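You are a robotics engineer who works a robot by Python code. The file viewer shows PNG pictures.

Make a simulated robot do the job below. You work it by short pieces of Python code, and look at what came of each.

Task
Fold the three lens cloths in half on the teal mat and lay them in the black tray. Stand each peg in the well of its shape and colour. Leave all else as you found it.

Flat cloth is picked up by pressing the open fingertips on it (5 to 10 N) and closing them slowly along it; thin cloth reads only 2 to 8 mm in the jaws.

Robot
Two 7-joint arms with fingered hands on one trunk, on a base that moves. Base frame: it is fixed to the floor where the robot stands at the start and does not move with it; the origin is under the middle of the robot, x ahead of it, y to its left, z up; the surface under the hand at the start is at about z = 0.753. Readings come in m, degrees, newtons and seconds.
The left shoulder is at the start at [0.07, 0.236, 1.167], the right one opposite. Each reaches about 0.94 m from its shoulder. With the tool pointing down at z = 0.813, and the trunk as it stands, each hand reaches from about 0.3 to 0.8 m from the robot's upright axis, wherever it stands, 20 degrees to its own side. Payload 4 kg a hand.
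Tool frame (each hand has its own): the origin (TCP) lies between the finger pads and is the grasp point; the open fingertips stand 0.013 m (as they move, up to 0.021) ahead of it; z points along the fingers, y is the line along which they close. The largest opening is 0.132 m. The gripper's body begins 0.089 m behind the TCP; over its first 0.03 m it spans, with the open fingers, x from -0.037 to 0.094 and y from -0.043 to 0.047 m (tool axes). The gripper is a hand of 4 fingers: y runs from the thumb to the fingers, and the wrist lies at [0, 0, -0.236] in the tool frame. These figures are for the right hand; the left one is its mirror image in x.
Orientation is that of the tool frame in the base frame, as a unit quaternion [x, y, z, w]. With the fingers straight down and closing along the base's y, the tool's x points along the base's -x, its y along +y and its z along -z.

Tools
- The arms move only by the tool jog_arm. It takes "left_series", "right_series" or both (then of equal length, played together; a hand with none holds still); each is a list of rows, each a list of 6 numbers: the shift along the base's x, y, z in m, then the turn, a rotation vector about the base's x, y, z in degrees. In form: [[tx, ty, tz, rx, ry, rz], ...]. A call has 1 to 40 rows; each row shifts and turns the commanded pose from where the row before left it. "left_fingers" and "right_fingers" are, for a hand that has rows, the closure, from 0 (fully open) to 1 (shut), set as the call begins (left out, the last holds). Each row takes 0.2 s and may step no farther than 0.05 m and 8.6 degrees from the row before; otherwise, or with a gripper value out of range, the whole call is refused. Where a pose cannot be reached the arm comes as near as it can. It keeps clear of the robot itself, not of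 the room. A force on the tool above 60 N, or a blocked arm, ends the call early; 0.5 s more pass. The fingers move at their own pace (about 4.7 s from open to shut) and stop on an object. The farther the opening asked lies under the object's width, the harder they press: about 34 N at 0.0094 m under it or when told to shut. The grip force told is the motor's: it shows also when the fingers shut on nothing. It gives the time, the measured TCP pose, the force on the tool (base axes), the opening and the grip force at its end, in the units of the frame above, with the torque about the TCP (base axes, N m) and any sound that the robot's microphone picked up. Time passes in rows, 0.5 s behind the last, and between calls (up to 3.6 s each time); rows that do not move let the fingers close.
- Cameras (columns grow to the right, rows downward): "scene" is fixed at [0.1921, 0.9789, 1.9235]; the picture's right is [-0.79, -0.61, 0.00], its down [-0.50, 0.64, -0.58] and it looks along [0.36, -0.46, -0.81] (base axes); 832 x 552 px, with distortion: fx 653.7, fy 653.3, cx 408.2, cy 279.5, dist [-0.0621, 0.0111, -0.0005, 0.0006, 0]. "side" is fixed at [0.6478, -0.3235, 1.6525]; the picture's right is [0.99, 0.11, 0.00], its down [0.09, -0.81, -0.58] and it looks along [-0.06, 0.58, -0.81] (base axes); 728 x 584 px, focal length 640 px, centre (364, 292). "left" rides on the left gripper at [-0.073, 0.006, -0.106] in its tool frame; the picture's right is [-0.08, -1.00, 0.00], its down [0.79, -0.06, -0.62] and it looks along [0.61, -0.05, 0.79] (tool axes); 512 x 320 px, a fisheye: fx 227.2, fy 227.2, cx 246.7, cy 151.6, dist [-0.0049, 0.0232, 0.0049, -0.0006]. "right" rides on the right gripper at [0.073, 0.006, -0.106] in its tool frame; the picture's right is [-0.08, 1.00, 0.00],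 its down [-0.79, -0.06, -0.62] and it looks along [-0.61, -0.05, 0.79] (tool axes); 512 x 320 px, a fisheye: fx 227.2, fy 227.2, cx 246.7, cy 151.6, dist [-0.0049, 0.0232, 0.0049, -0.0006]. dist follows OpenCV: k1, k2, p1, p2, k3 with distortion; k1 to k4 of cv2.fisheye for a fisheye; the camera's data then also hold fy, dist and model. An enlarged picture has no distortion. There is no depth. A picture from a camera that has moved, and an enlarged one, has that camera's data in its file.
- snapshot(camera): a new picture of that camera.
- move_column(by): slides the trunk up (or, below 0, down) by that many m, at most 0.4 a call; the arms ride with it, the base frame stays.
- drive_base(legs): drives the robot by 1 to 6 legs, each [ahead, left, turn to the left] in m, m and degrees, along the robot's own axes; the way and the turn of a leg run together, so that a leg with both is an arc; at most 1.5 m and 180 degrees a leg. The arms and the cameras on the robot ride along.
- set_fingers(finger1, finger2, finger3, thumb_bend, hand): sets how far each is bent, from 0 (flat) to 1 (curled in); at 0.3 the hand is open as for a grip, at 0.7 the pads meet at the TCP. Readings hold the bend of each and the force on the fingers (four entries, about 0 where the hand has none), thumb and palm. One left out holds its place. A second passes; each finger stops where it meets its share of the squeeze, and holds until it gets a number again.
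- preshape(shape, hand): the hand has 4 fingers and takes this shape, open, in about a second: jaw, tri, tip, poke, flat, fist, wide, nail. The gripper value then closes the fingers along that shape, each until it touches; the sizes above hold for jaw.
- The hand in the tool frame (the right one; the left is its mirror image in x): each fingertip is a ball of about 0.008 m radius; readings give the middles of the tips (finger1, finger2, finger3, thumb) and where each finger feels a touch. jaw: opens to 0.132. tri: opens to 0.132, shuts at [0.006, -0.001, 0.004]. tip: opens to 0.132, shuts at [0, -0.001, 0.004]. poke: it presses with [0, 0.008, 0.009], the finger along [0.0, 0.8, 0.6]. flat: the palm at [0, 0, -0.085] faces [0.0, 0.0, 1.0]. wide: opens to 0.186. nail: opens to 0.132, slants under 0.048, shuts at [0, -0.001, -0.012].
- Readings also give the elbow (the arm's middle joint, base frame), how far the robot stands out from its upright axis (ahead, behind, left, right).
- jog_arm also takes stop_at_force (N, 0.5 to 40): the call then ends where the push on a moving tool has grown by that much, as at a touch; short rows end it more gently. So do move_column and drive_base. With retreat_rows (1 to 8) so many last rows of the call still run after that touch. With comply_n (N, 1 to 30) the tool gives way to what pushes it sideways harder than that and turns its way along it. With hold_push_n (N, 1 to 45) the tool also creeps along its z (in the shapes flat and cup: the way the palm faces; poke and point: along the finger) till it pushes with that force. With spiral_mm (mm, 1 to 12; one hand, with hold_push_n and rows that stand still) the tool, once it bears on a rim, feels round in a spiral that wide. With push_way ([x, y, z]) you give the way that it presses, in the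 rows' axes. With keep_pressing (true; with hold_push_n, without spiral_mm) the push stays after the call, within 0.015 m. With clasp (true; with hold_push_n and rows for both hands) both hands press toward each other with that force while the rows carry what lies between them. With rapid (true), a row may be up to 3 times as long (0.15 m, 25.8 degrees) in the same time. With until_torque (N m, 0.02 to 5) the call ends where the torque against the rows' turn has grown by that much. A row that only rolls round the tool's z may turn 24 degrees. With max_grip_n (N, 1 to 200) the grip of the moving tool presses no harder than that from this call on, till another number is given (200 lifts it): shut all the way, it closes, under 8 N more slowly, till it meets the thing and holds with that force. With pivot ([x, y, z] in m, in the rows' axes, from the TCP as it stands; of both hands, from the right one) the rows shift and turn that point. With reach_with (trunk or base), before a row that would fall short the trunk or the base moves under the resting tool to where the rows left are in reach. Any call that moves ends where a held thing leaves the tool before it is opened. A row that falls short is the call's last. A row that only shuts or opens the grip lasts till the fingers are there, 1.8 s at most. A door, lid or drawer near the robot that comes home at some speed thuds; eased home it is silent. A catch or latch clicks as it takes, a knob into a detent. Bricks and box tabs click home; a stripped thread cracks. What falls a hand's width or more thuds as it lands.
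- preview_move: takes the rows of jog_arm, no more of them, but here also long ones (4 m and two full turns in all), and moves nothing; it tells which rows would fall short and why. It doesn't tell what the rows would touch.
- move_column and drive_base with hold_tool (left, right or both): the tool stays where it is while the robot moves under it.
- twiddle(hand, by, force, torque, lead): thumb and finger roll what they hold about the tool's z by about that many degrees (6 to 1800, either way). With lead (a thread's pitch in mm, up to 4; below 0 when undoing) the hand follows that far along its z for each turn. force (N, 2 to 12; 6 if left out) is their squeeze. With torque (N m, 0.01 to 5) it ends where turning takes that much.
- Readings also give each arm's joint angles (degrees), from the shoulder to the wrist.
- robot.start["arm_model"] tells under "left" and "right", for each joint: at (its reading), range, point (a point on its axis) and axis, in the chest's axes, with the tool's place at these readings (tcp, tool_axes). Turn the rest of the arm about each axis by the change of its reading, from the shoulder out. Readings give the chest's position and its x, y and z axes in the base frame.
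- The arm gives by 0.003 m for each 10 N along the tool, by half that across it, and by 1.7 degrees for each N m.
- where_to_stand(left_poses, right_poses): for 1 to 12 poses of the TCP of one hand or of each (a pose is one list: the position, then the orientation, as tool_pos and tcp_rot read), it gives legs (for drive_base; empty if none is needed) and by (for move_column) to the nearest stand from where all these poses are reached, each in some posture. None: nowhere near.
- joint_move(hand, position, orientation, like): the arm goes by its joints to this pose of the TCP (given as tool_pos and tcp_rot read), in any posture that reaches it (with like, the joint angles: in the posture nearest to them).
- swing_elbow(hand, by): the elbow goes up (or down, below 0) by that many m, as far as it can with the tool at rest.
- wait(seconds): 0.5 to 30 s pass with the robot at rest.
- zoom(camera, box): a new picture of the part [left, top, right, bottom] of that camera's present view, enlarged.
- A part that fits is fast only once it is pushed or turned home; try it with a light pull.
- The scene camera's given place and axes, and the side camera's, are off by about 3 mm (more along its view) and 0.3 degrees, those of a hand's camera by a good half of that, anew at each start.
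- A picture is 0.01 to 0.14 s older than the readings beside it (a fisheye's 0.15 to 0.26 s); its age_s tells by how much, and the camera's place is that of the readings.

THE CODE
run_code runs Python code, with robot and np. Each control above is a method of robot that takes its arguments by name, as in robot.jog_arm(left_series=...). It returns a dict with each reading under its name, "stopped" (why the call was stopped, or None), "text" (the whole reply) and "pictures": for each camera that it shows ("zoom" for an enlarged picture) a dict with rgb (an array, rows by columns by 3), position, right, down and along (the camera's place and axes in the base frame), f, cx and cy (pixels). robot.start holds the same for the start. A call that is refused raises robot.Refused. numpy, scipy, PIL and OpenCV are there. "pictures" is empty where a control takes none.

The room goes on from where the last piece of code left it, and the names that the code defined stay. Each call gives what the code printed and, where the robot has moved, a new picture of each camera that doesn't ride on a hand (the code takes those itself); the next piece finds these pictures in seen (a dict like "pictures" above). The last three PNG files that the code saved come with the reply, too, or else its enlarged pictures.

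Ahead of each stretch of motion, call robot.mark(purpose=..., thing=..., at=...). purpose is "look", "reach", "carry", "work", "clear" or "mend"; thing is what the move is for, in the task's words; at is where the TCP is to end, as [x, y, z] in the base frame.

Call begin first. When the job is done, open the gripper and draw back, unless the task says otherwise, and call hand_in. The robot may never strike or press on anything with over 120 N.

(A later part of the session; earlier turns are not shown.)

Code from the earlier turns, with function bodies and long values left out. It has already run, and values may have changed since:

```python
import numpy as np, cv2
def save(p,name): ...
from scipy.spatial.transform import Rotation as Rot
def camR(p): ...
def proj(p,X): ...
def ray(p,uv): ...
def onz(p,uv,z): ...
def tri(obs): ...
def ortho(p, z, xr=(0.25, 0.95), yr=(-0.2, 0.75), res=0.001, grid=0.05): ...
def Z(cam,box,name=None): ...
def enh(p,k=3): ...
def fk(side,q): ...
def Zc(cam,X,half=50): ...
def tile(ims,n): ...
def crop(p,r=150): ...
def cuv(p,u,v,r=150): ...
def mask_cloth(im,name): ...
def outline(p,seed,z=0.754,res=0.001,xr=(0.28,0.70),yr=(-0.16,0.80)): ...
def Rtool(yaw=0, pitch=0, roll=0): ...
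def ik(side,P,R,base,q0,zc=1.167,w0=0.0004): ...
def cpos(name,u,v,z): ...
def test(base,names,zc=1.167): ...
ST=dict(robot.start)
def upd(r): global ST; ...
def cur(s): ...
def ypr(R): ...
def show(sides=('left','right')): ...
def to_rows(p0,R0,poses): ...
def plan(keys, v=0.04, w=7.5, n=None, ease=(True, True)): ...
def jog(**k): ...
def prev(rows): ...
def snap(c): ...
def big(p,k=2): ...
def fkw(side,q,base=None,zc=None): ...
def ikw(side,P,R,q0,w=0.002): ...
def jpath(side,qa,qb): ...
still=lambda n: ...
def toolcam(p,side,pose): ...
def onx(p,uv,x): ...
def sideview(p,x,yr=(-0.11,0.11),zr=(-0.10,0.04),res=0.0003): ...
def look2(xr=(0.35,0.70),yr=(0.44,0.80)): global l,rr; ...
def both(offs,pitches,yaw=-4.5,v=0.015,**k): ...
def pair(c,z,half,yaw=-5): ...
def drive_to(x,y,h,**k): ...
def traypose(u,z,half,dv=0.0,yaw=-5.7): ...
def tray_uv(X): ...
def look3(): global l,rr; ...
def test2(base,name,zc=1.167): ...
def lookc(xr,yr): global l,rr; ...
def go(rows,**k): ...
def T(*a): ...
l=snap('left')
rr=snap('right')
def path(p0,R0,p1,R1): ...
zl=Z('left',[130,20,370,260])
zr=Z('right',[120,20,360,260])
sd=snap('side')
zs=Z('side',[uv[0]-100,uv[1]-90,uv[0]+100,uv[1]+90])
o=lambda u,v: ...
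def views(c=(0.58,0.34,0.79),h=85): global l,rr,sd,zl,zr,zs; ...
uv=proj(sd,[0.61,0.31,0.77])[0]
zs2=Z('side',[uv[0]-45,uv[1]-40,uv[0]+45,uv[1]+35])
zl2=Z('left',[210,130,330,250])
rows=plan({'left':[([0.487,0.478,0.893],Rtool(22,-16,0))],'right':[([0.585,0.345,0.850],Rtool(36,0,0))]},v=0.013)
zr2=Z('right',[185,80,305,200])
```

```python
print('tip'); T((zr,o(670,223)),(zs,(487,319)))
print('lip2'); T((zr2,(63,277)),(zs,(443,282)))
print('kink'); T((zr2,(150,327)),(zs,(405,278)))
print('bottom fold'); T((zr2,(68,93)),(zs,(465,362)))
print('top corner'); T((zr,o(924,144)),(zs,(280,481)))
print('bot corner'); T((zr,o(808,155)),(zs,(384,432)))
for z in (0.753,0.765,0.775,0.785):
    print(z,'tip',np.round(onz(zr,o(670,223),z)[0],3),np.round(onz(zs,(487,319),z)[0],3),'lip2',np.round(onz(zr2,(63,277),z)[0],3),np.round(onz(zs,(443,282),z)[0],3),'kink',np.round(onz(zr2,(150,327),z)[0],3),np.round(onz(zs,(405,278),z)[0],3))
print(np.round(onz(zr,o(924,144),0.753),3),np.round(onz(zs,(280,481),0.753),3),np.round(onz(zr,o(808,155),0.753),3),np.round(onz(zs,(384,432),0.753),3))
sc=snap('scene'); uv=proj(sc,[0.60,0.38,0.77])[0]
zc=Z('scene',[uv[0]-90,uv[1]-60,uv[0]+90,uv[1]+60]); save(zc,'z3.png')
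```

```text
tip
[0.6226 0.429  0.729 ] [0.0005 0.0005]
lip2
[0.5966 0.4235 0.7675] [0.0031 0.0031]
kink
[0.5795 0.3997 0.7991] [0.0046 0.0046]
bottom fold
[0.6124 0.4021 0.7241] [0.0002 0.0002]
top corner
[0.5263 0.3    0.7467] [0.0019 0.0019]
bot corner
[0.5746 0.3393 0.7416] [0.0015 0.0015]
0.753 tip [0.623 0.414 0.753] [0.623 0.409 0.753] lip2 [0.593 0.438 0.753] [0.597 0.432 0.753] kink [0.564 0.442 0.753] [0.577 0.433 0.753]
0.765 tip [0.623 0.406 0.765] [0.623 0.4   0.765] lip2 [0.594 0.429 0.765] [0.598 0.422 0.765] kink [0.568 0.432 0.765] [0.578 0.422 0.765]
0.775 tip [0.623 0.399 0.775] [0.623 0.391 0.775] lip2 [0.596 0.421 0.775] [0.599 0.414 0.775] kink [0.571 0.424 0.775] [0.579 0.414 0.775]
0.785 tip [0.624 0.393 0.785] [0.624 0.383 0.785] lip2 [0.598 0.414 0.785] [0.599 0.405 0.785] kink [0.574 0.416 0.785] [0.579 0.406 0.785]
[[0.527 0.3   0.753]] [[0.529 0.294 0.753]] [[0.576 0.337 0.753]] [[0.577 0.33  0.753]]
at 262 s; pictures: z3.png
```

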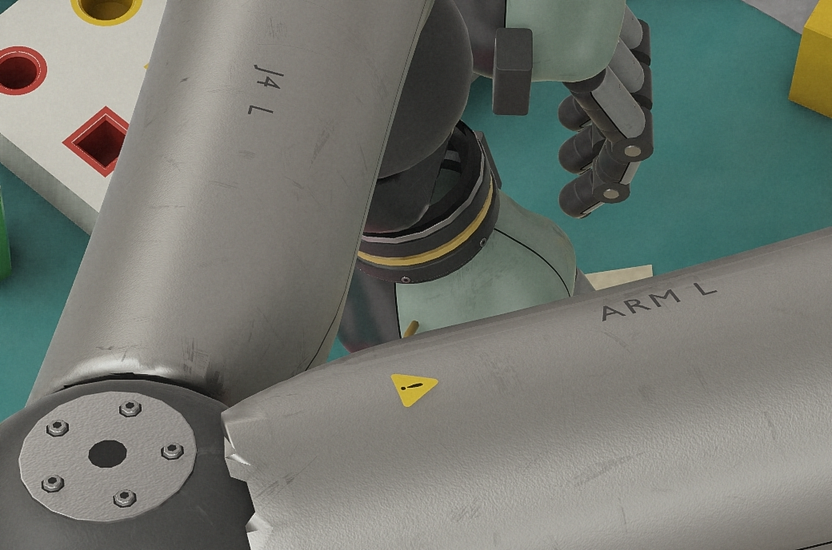

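```python
a=np.radians(47); eu=np.array([np.cos(a),np.sin(a),0]); ev=np.array([-np.sin(a),np.cos(a),0])
tip=np.array([0.623,0.402,0]); P=tip+0.030*ev-0.018*eu; print(P)
robot.mark(purpose='mend',thing='yellow lens cloth',at=[P[0],P[1],0.767])
R47=Rtool(47,-0.4,0)
pl,Rl=cur('left')
rows=plan({'left':[(pl+[0.001,0,-0.002],Rl),(pl+[0.003,0,-0.008],Rl),(pl+[0.006,-0.001,-0.016],Rl)],'right':[(P+[0,-0.02,0.832],Rtool(44,-0.3,0)),(P+[0,0,0.80],R47),(P+[0,0,0.773],R47)]},v=0.014)
print(len(rows['left_series']))
r=go(rows)
show()
zr2=Z('right',[140,30,340,230]); zl=Z('left',[130,20,370,260]); save(tile([zl['rgb'],zr2['rgb']],2),'z1.png')
```

```text
[0.5888 0.4093 0.    ]
11
NOT MOVED: right hand would fall short: row 2, 3, 4, 5, 6, 7, 8 (row 2: joint 2, 5 at its end (1 is at the shoulder); short by 0.007 m and 1.0 degrees; no clear posture reaches the last pose from here; it does with the base 0.071 m ahead and 0.071 to the left; it does with the tool turned by [11.0, -10.0, 0.0] degrees about the base axes; with reach_with the robot looks for a place from which the rows are in reach)
left fingertips at the last pose, as now bent (base frame): [[0.473, 0.494, 0.875], [0.484, 0.474, 0.875], [0.489, 0.451, 0.876], [0.5, 0.48, 0.872]]
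right fingertips at the last pose, as now bent (base frame): [[0.582, 0.369, 0.769], [0.565, 0.385, 0.769], [0.549, 0.401, 0.769], [0.613, 0.436, 0.77]]
Traceback (most recent call last):
  File "code106", line 8, in <module>
    r=go(rows)
  File "code76", line 5, in go
    print('NOT MOVED:',t); raise RuntimeError('out of reach')
                           ^^^^^^^^^^^^^^^^^^^^^^^^^^^^^^^^^^
RuntimeError: out of reach
at 262 s; pictures: scene, side
```

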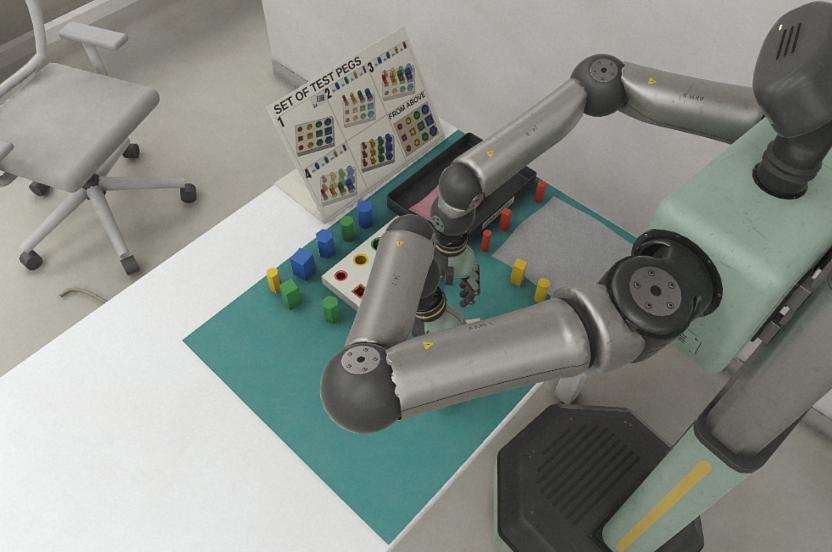

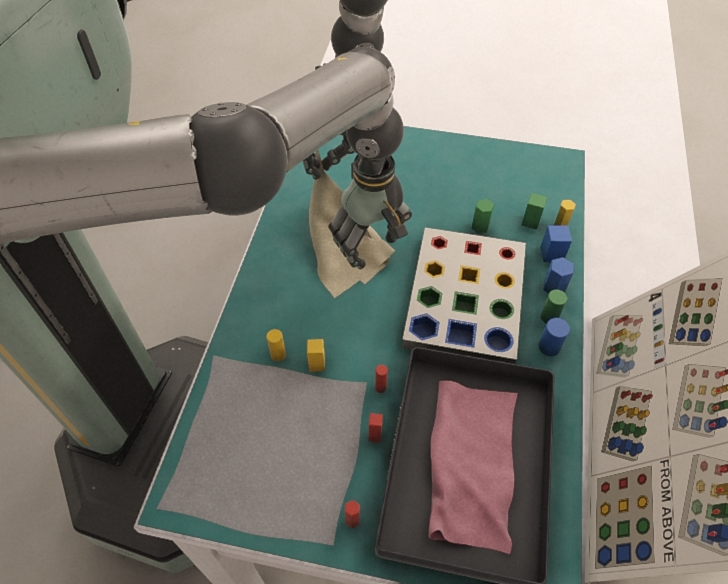

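```python
am=robot.start['arm_model']
for s in ('left','right'): print(s,[j['range'] for j in am[s]['joints']] if 'joints' in am[s] else am[s])
q=lambda R:list(Rot.from_matrix(R).as_quat())
print(robot.where_to_stand(left_poses=[list(pl)+q(Rl)],right_poses=[[P[0],P[1],0.767]+q(R47),[P[0],P[1],0.83]+q(R47)])['text'])
```

```text
left {'at': [-10.72, 132.53, 11.05, 125.35, -60.44, 30.84, -128.36], 'range': [[-66.0, 170.0], [-23.0, 147.0], [-147.0, 147.0], [2.0, 144.0], [-84.0, 84.0], [-115.0, 115.0], [-172.0, 172.0]], 'point': [[0.0666, 0.1604, 0.0007], [0.0666, 0.2336, 0.0009], [0.0795, 0.3103, 0.0702], [0.1407, 0.4852, 0.2308], [0.3682, 0.3528, 0.1298], [0.4005, 0.3776, 0.0627], [0.401, 0.3777, 0.0077]], 'axis': [[0.0, -1.0, -0.0016], [0.9831, 0.0003, -0.1832], [-0.1239, -0.7358, -0.6657], [0.0558, 0.6647, -0.745], [-0.6742, -0.5253, -0.5191], [-0.613, 0.7901, -0.0032], [-0.008, -0.0022, 1.0]], 'slides': [False, False, False, False, False, False, False], 'tcp': [0.4024, 0.3781, -0.1737], 'tool_axes': [[-0.9999, 0.0095, -0.008], [0.0095, 1.0, 0.0023], [0.008, 0.0022, -1.0]]}
right {'at': [138.14, 1.96, -112.84, 89.48, -70.34, 48.34, 85.53], 'range': [[-66.0, 170.0], [-23.0, 147.0], [-147.0, 147.0], [2.0, 144.0], [-84.0, 84.0], [-115.0, 115.0], [-172.0, 172.0]], 'point': [[0.0666, -0.1642, 0.0002], [0.0666, -0.2374, 0.0001], [0.1359, -0.2411, 0.0779], [0.3073, -0.2207, 0.252], [0.4168, 0.0359, 0.212], [0.4754, 0.0317, 0.16], [0.4755, 0.0315, 0.105]], 'axis': [[0.0, -1.0, -0.0016], [0.7468, 0.0011, -0.6651], [0.6647, -0.0353, 0.7463], [-0.6794, 0.387, 0.6235], [0.6618, -0.0438, 0.7484], [0.0698, 0.9976, -0.0034], [0.0017, -0.0035, -1.0]], 'slides': [False, False, False, False, False, False, False], 'tcp': [0.4758, 0.0308, -0.0764], 'tool_axes': [[-1.0, -0.0082, -0.0016], [-0.0082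, 1.0, -0.0035], [0.0017, -0.0035, -1.0]]}
legs: [[0.0, 0.075, 0.0]]
by: -0.1
at 264 s; pictures: scene, side
```

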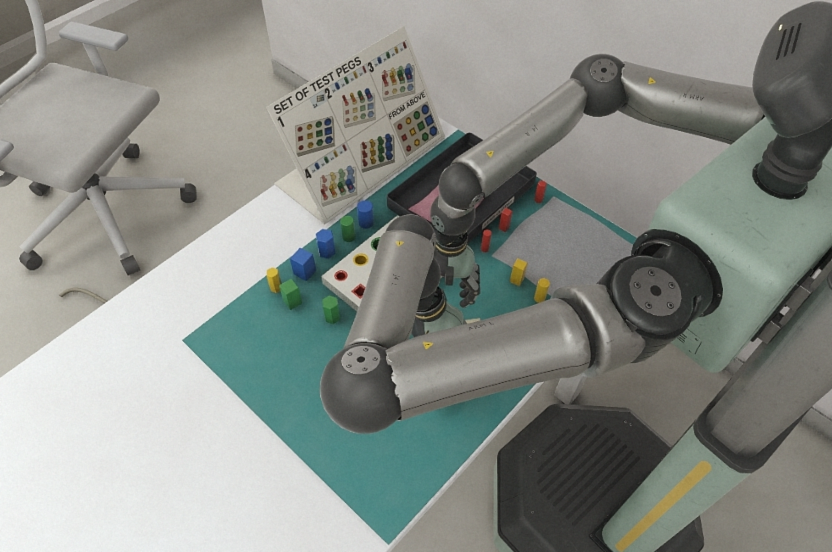

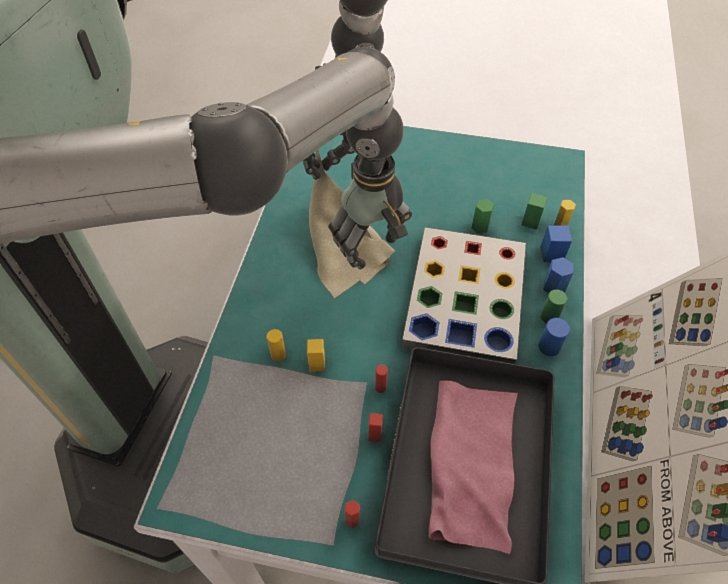

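```python
qL=ST['left_joint angles']; qR=ST['right_joint angles']
for h in (-11.4,0,4,8,12):
    b=(0.1185,0.2413,h); out=[]
    for s,p,R,q0 in (('right',[P[0],P[1],0.767],R47,qR),('right',[P[0],P[1],0.85],R47,qR),('left',pl,Rl,qL),('left',[0.50,0.44,0.78],Rtool(-8,25,0),qL),('right',[0.475,0.26,0.78],Rtool(-8,25,0),qR)):
        qq,e,m,el=ik(s,p,R,b,q0,1.25); out.append((round(e,3),round(m),np.round(qq[[1,3,4]]).tolist()))
    print(h,out)
```

```text
-11.4 [(np.float64(0.006), 0, [-23.0, 49.0, -74.0]), (np.float64(0.005), 0, [-23.0, 58.0, -78.0]), (np.float64(0.0), 8, [71.0, 129.0, -76.0]), (np.float64(0.0), 6, [72.0, 138.0, -42.0]), (np.float64(0.0), 4, [-19.0, 106.0, -76.0])]
0 [(np.float64(0.0), 0, [-23.0, 50.0, -71.0]), (np.float64(0.0), 2, [-21.0, 64.0, -68.0]), (np.float64(0.0), 15, [51.0, 121.0, -69.0]), (np.float64(0.0), 12, [59.0, 132.0, -56.0]), (np.float64(0.0), 8, [-15.0, 113.0, -75.0])]
4 [(np.float64(0.0), 6, [-17.0, 57.0, -69.0]), (np.float64(0.0), 7, [-16.0, 70.0, -67.0]), (np.float64(0.0), 17, [45.0, 118.0, -67.0]), (np.float64(0.0), 14, [54.0, 130.0, -58.0]), (np.float64(0.0), 9, [-14.0, 116.0, -75.0])]
8 [(np.float64(0.0), 12, [-11.0, 64.0, -67.0]), (np.float64(0.0), 13, [-10.0, 75.0, -65.0]), (np.float64(0.0), 18, [38.0, 114.0, -66.0]), (np.float64(0.0), 16, [49.0, 128.0, -58.0]), (np.float64(0.0), 10, [-12.0, 118.0, -74.0])]
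12 [(np.float64(0.0), 17, [-6.0, 70.0, -66.0]), (np.float64(0.0), 18, [-5.0, 80.0, -64.0]), (np.float64(0.0), 20, [32.0, 111.0, -64.0]), (np.float64(0.0), 19, [45.0, 125.0, -59.0]), (np.float64(0.0), 10, [-11.0, 121.0, -74.0])]
at 264 s; pictures: none, as the robot has not moved
```

```python
robot.mark(purpose='mend',thing='yellow lens cloth',at=[P[0],P[1],0.767])
r=drive_to(0.1185,0.255,6.5,hold_tool='both')
show()
pl,Rl=cur('left')
rows=plan({'left':[(pl+[0.001,0,-0.002],Rl),(pl+[0.003,0,-0.008],Rl),(pl+[0.006,-0.001,-0.016],Rl)],'right':[(P+[0,-0.02,0.838],Rtool(44,-0.3,0)),(P+[0,0,0.815],R47),(P+[0,0,0.80],R47)]},v=0.014)
print(len(rows['left_series']))
r=go(rows)
show()
zr2=Z('right',[140,30,340,230]); zl=Z('left',[130,20,370,260]); save(tile([zl['rgb'],zr2['rgb']],2),'z1.png')
```

```text
t 266.8 stopped None base [0.1191, 0.2529, 6.6] chest [0.1251, 0.2541, 1.2499]
  left [0.4861 0.4776 0.8935] ypr [ 22.2 -16.2   0. ] F [0.1, 0.1, 0.2] gap 0.0161 grip 0.1 ff [0.1, 0.0, 0.1, 0.0, 0.0, 0.0] q [99.6, 42.3, -112.3, 117.4, -72.9, 15.2, -0.6]
  right [0.5846 0.345  0.8503] ypr [36.3  0.2  0.2] F [-0.8, 0.0, -0.2] gap 0.0522 grip 0.1 ff [0.1, 0.1, 0.0, 0.0, 0.0, 0.0] q [92.9, 3.2, -109.3, 91.1, -70.5, 2.4, -32.0]
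9
t 269.2 stopped None base [0.1191, 0.2529, 6.5] chest [0.1254, 0.2548, 1.2507]
  left [0.4922 0.4771 0.8772] ypr [ 22.3 -16.3  -0. ] F [0.2, 0.0, 0.4] gap 0.0161 grip 0.2 ff [0.0, 0.0, 0.0, 0.1, 0.0, 0.1] q [100.3, 40.3, -116.7, 115.2, -68.9, 14.8, -1.2]
  right [0.5892 0.4099 0.7999] ypr [46.8 -0.3  0.1] F [-0.7, 0.0, -0.2] gap 0.0522 grip 0.1 ff [0.0, 0.0, 0.0, 0.0, 0.0, 0.0] q [88.0, -9.9, -114.5, 72.8, -66.3, 5.1, -46.2]
at 269 s; pictures: scene, side, z1.png
```

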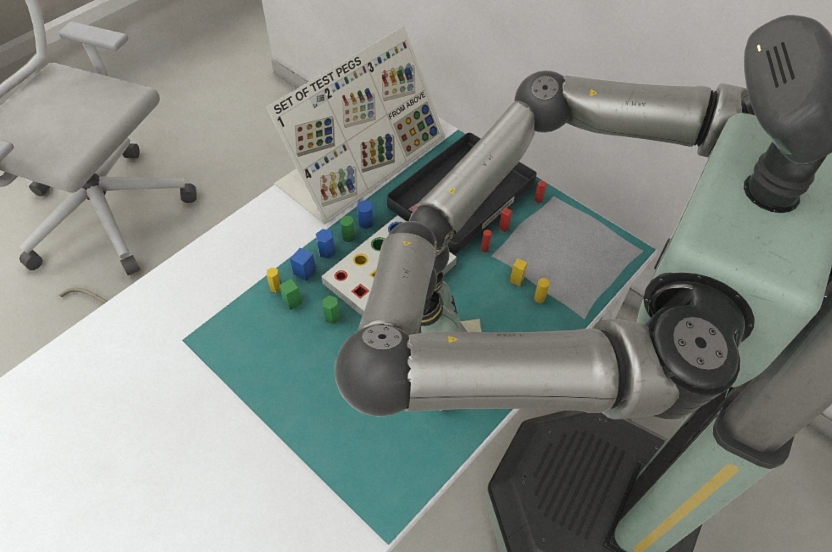

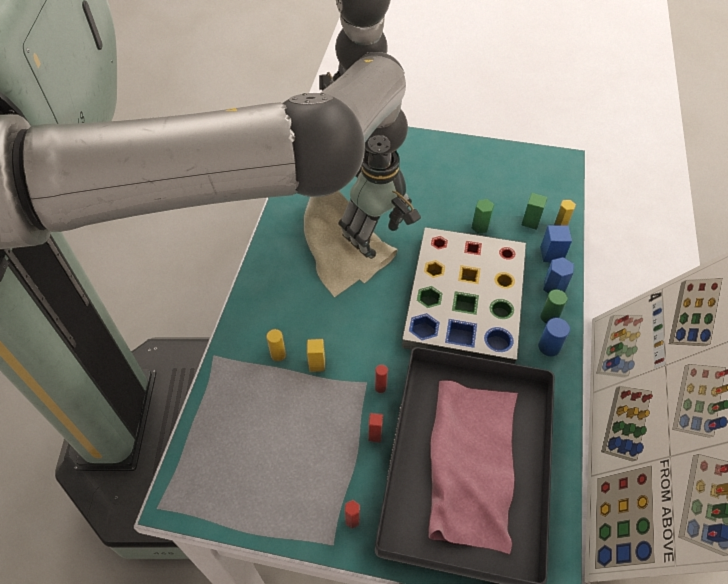

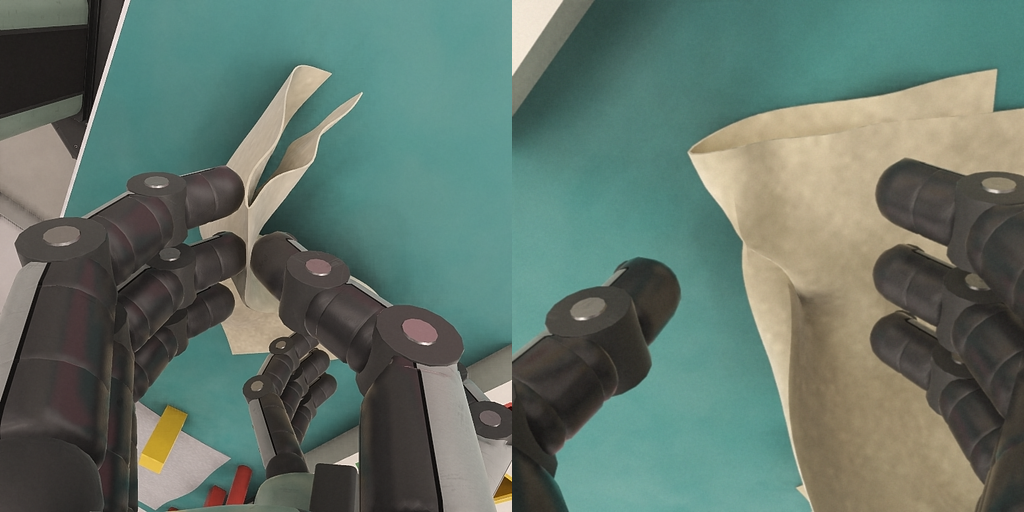

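```python
sd=snap('side'); uv=proj(sd,[0.59,0.39,0.77])[0]
zs=Z('side',[uv[0]-60,uv[1]-50,uv[0]+60,uv[1]+46]); save(zs,'z2.png')
pr,Rr=cur('right')
def loc(X): d=np.ravel(X)-pr; return np.round([d@eu,d@ev,np.ravel(X)[2]],4)
for z in (0.755,0.765,0.775):
    print(z,'tip',loc(onz(zr2,(177,153),z)),'lip2',loc(onz(zr2,(231,243),z)),'bulge',loc(onz(zr2,(245,330),z)),'kink',loc(onz(zr2,(288,292),z)))
print('bottom corner',loc(onz(zr2,(484,70),0.753)))
l=snap('left'); rr=snap('right'); save(ortho(rr,0.757,(0.47,0.68),(0.26,0.50),0.0004,0.02),'z3.png')
```

```text
0.755 tip [ 0.0288 -0.0226  0.755 ] lip2 [0.0165 0.0103 0.755 ] bulge [0.0163 0.0502 0.755 ] kink [-0.0022  0.033   0.755 ]
0.765 tip [ 0.0266 -0.026   0.765 ] lip2 [0.015  0.0047 0.765 ] bulge [0.0149 0.042  0.765 ] kink [-0.0024  0.026   0.765 ]
0.775 tip [ 0.0243 -0.0294  0.775 ] lip2 [ 0.0136 -0.0008  0.775 ] bulge [0.0134 0.0338 0.775 ] kink [-0.0026  0.0189  0.775 ]
bottom corner [-0.063  -0.0383  0.753 ]
at 270 s; pictures: z2.png, z3.png
```

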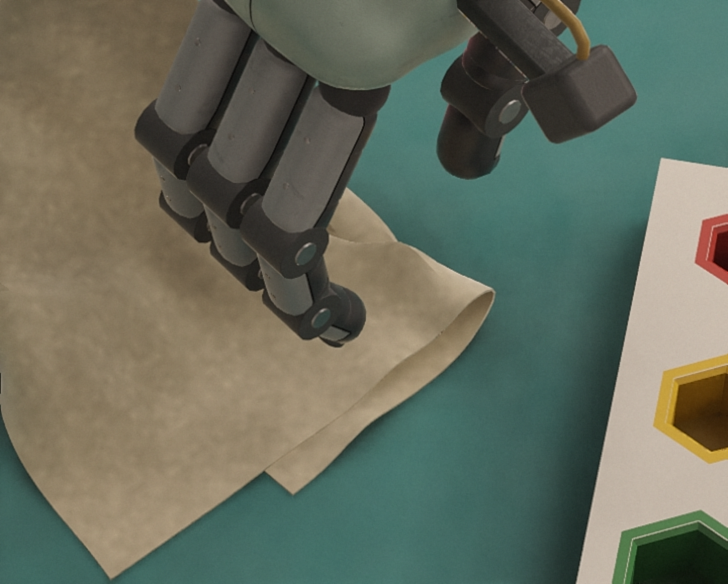

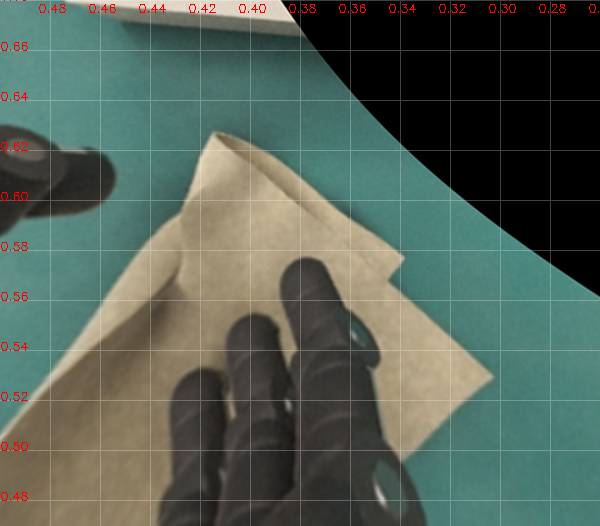

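```python
robot.mark(purpose='mend',thing='yellow lens cloth',at=[0.589,0.41,0.767])
rows=plan({'right':[([0.5892,0.4099,0.769],Rtool(47,-0.7,0))]},n=5)
r=jog(**rows); show(['right']); m0=np.array(ST['right_moment']); print(m0)
r=jog(right_series=still(4),hold_push_n=5); show(['right']); print(ST['right_moment'],'about ev',(np.array(ST['right_moment'])-m0)@ev)
zr2=Z('right',[140,30,340,230]); zl=Z('left',[130,20,370,260]); save(tile([zl['rgb'],zr2['rgb']],2),'z1.png')
```

```text
t 271.1 stopped None base [0.1191, 0.2529, 6.5] chest [0.1253, 0.2549, 1.2506]
  right [0.589  0.4099 0.7687] ypr [47.2 -0.8  0.1] F [-0.4, -0.1, -0.1] gap 0.0522 grip 0.0 ff [0.0, 0.1, 0.1, 0.0, 0.0, 0.1] q [84.7, -11.7, -117.1, 68.4, -64.4, 4.7, -48.4]
[ 0.01 -0.05  0.  ]
t 272.2 stopped None base [0.1191, 0.2529, 6.5] chest [0.1244, 0.2546, 1.2511]
  right [0.5886 0.4094 0.7673] ypr [47.2 -0.9 -0.1] F [0.5, -0.5, 6.9] gap 0.0525 grip 0.0 ff [0.1, 0.0, 0.1, 0.0, 1.5, 0.0] q [84.5, -11.8, -117.2, 68.0, -64.4, 4.7, -48.6]
[-0.11, -0.01, 0.04] about ev 0.11504237859680039
at 272 s; pictures: scene, side, z1.png
```

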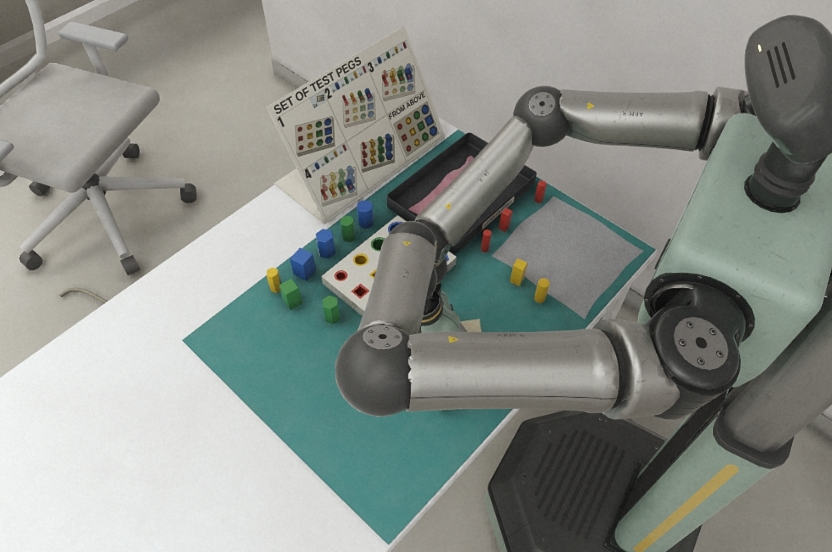

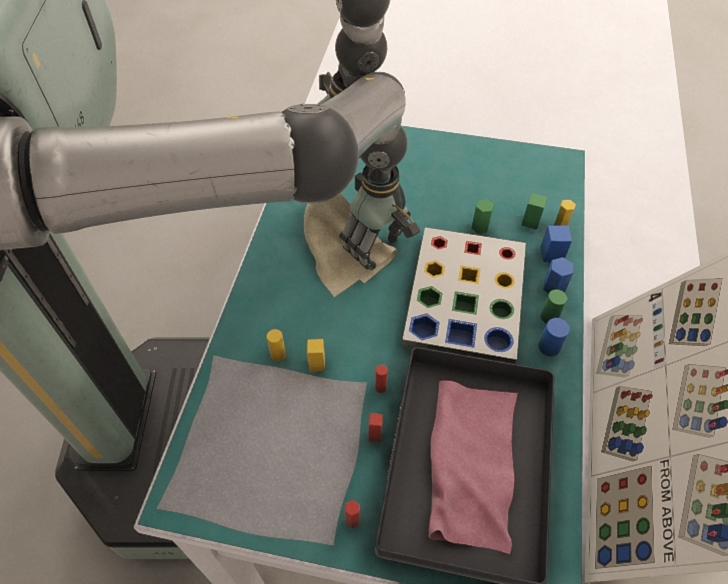

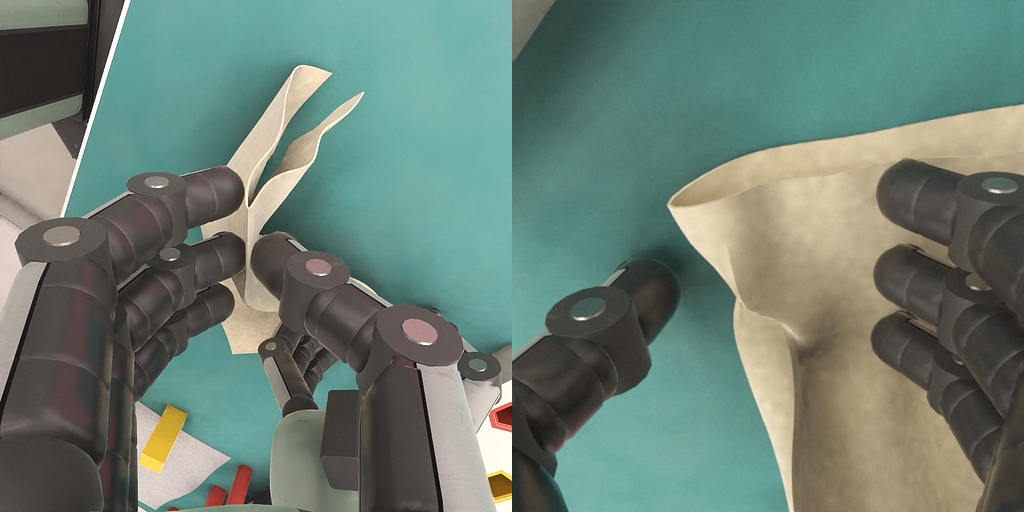

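```python
r=jog(right_series=still(2),right_fingers=0.88,hold_push_n=5); show(['right']); print(ST['right_bend'])
zr2=Z('right',[160,50,320,210]); 
uv=proj(sd,[0.59,0.39,0.77])[0]
zs=Z('side',[uv[0]-60,uv[1]-50,uv[0]+60,uv[1]+46]); save(zs,'z2.png'); save(zr2,'z1.png')
```

```text
t 274.5 stopped None base [0.1191, 0.2529, 6.5] chest [0.1244, 0.2547, 1.251]
  right [0.5887 0.41   0.7663] ypr [47.2 -0.8  0.1] F [-1.1, -0.6, 6.9] gap 0.0109 grip 1.1 ff [0.0, 0.1, 0.0, 0.0, 0.1, 0.0] q [84.4, -11.9, -117.2, 67.9, -64.2, 4.8, -48.7]
[0.69, 0.68, 0.69, 0.67]
at 275 s; pictures: scene, side, z2.png, z1.png
```

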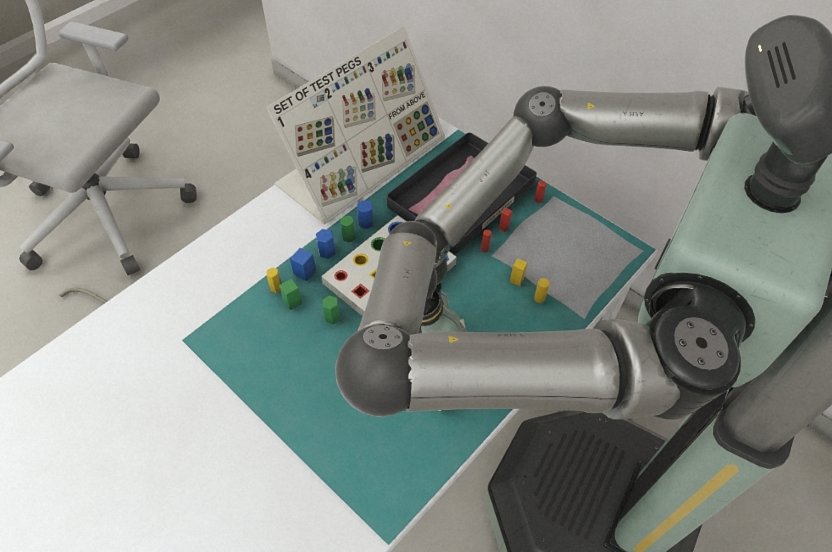

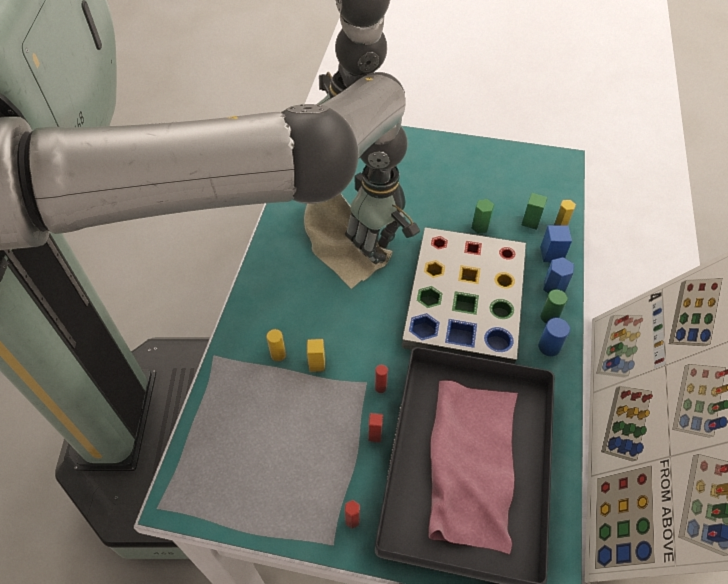

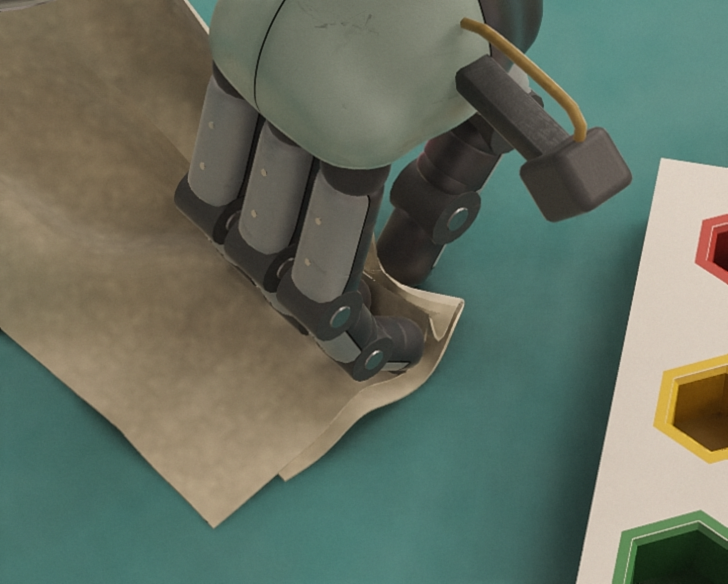

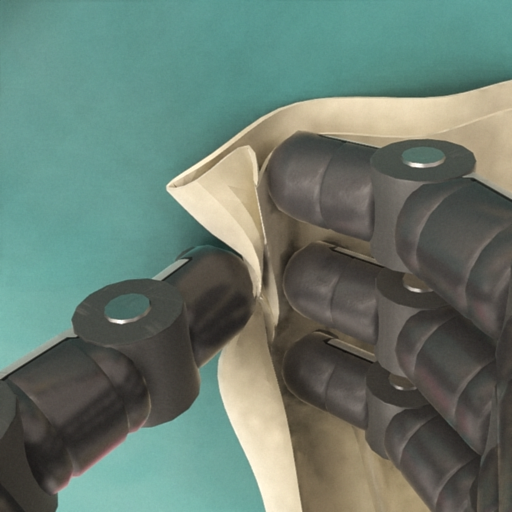

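```python
r=robot.set_fingers(finger1=0.69,finger2=0.73,finger3=0.69,thumb_bend=0.72,hand='right'); upd(r)
print(ST['right_bend'])
robot.mark(purpose='work',thing='yellow lens cloth',at=[0.58,0.37,0.88])
pl,Rl=cur('left'); pr,Rr=cur('right')
rows=plan({'left':[(pl+[0.002,0.002,0.004],Rl),([0.525,0.487,0.887],Rtool(14,-9,0)),([0.590,0.455,0.895],Rtool(-5,2,0))],
           'right':[(pr+[0,-0.002,0.022],Rr),([0.585,0.365,0.835],Rtool(27,0,0)),([0.575,0.283,0.868],Rtool(-5,2,0))]},v=0.016,w=6)
print(len(rows['left_series']))
r=go(rows)
show(); print(ST['left_bend'],ST['right_bend'])
views((0.58,0.36,0.82),95)
```

```text
[0.68, 0.68, 0.69, 0.7]
13
t 278.8 stopped None base [0.1191, 0.2529, 6.5] chest [0.1254, 0.2537, 1.2499]
  left [0.5906 0.4532 0.895 ] ypr [-4.9  2.2  0. ] F [-0.2, -2.7, 0.0] gap 0.0161 grip 0.0 ff [0.0, 0.0, 0.1, 0.1, 0.0, 0.0] q [105.0, 31.2, -117.6, 111.1, -66.2, 2.8, -23.4]
  right [0.5749 0.2822 0.8648] ypr [-4.7  2.1  0.2] F [-0.4, 3.3, 0.2] gap 0.014 grip 0.0 ff [0.1, 0.0, 0.0, 0.1, 0.0, 0.1] q [95.4, 13.2, -109.5, 105.2, -71.3, -1.9, 12.3]
[0.68, 0.7, 0.68, 0.7] [0.68, 0.68, 0.68, 0.7]
at 279 s; pictures: scene, side, z1.png, z2.png
```

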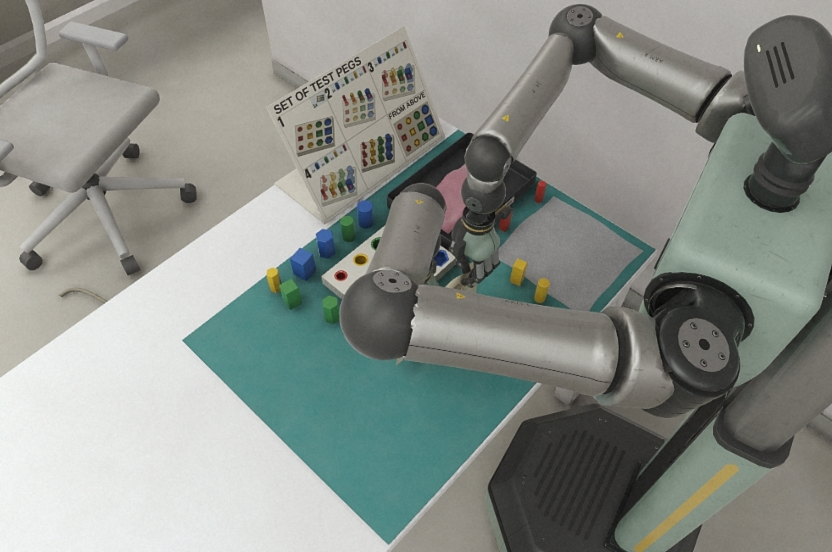

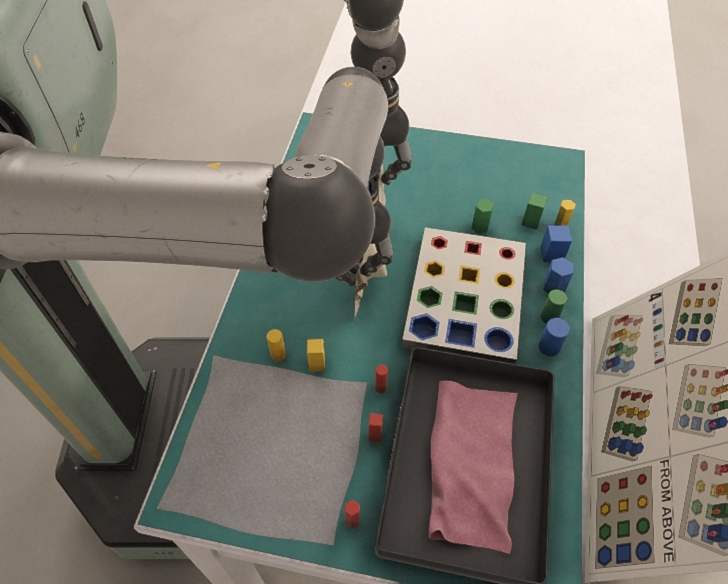

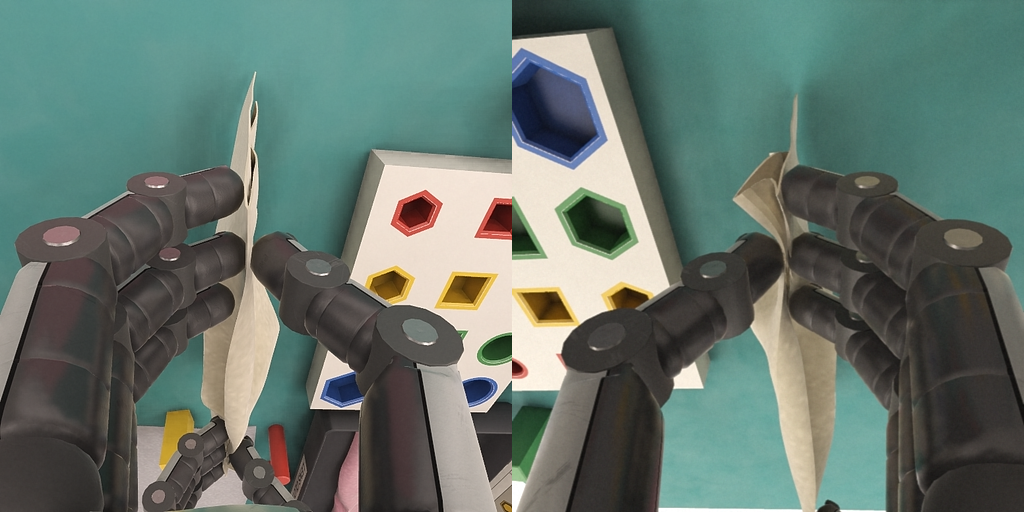

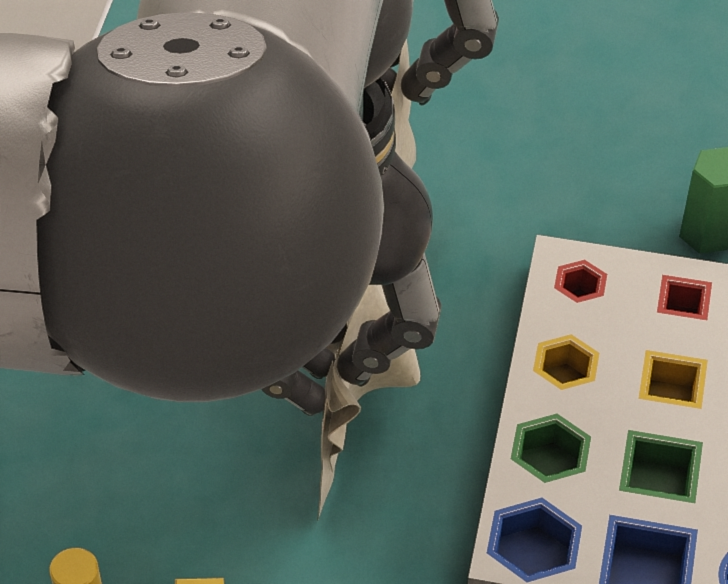

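```python
uv=proj(sd,[0.575,0.26,0.815])[0]
zs2=Z('side',[uv[0]-40,uv[1]-40,uv[0]+40,uv[1]+30]); save(zs2,'z2.png')
zr2=Z('right',[200,50,290,140]); zl2=Z('left',[205,40,295,130]); save(tile([zl2['rgb'],zr2['rgb']],2),'z1.png')
T((zr,o(796,93)),(zs,(320,518)))
sc=snap('scene'); uv=proj(sc,[0.59,0.42,0.80])[0]
zc=Z('scene',[uv[0]-90,uv[1]-60,uv[0]+90,uv[1]+60]); save(zc,'z3.png')
```

```text
[0.5685 0.2537 0.7542] [0.0008 0.0008]
at 280 s; pictures: z2.png, z1.png, z3.png
```

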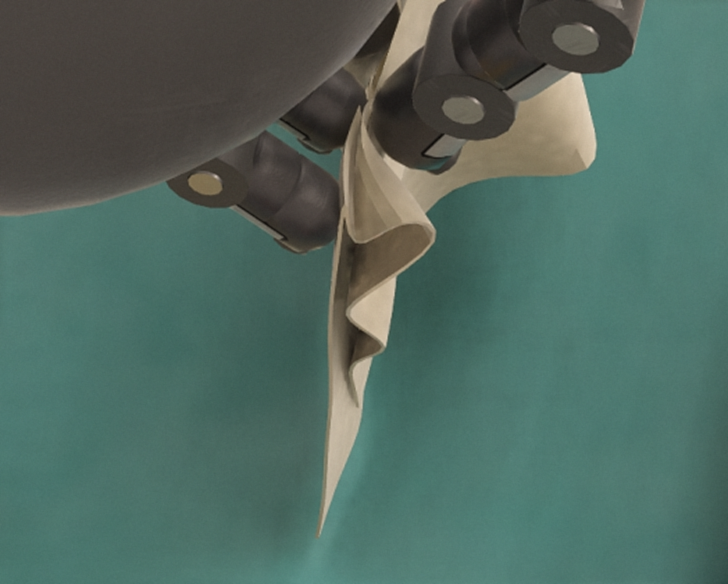

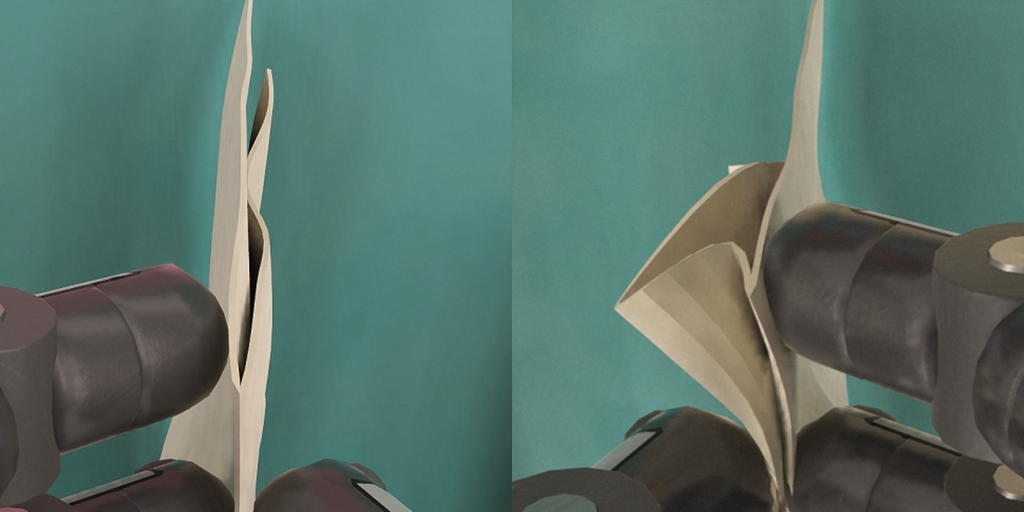

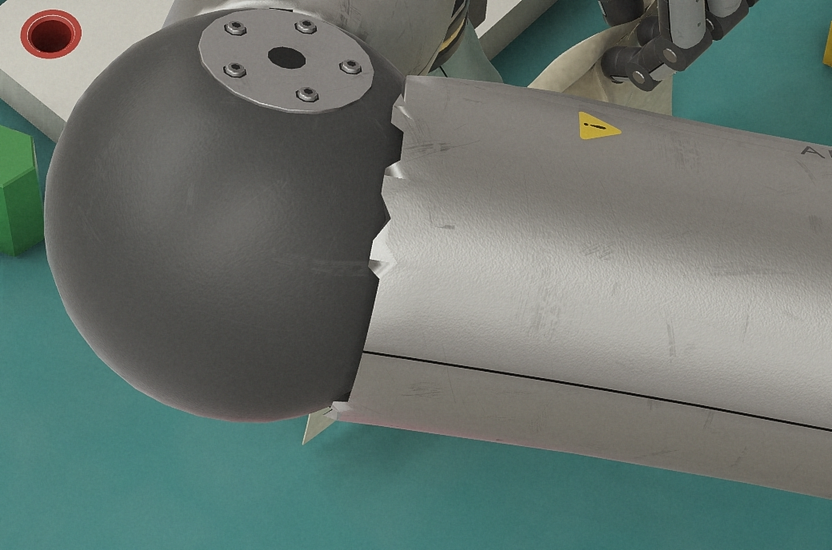

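```python
robot.mark(purpose='work',thing='yellow lens cloth',at=[0.465,0.375,0.785])
pl,Rl=cur('left'); pr,Rr=cur('right')
Y=-5
rows=plan({'left':[([0.556,0.453,0.868],Rtool(Y,12,0)),([0.510,0.456,0.820],Rtool(Y,16,0)),([0.470,0.459,0.786],Rtool(Y,8,0))],
           'right':[([0.545,0.290,0.846],Rtool(Y,12,0)),([0.505,0.292,0.807],Rtool(Y,16,0)),([0.470,0.294,0.782],Rtool(Y,8,0))]},v=0.017)
print(len(rows['left_series']))
r=go(rows)
show()
views((0.52,0.37,0.77),85)
l=snap('left'); rr=snap('right')
save(tile([ortho(p,z,(0.38,0.68),(0.2,0.55),0.0007) for p,z in ((l,0.757),(rr,0.753),(sd,0.754),(snap('scene'),0.754))],2),'z3.png')
```

```text
12
t 282.7 stopped None base [0.1191, 0.2529, 6.5] chest [0.1248, 0.2541, 1.2489]
  left [0.4699 0.4601 0.7858] ypr [-5.1  8.   0.3] F [0.2, 0.1, 0.4] gap 0.0161 grip 0.0 ff [0.0, 0.1, 0.0, 0.0, 0.0, 0.0] q [89.0, 37.4, -123.5, 128.3, -60.4, -28.9, -16.4]
  right [0.4696 0.293  0.7811] ypr [-5.4  7.9 -0.2] F [-0.5, 0.2, -0.3] gap 0.014 grip 0.1 ff [0.0, 0.0, 0.0, 0.1, 0.1, 0.0] q [88.1, 1.2, -119.5, 114.2, -68.1, -20.2, 33.4]
at 284 s; pictures: scene, side, z1.png, z2.png, z3.png
```

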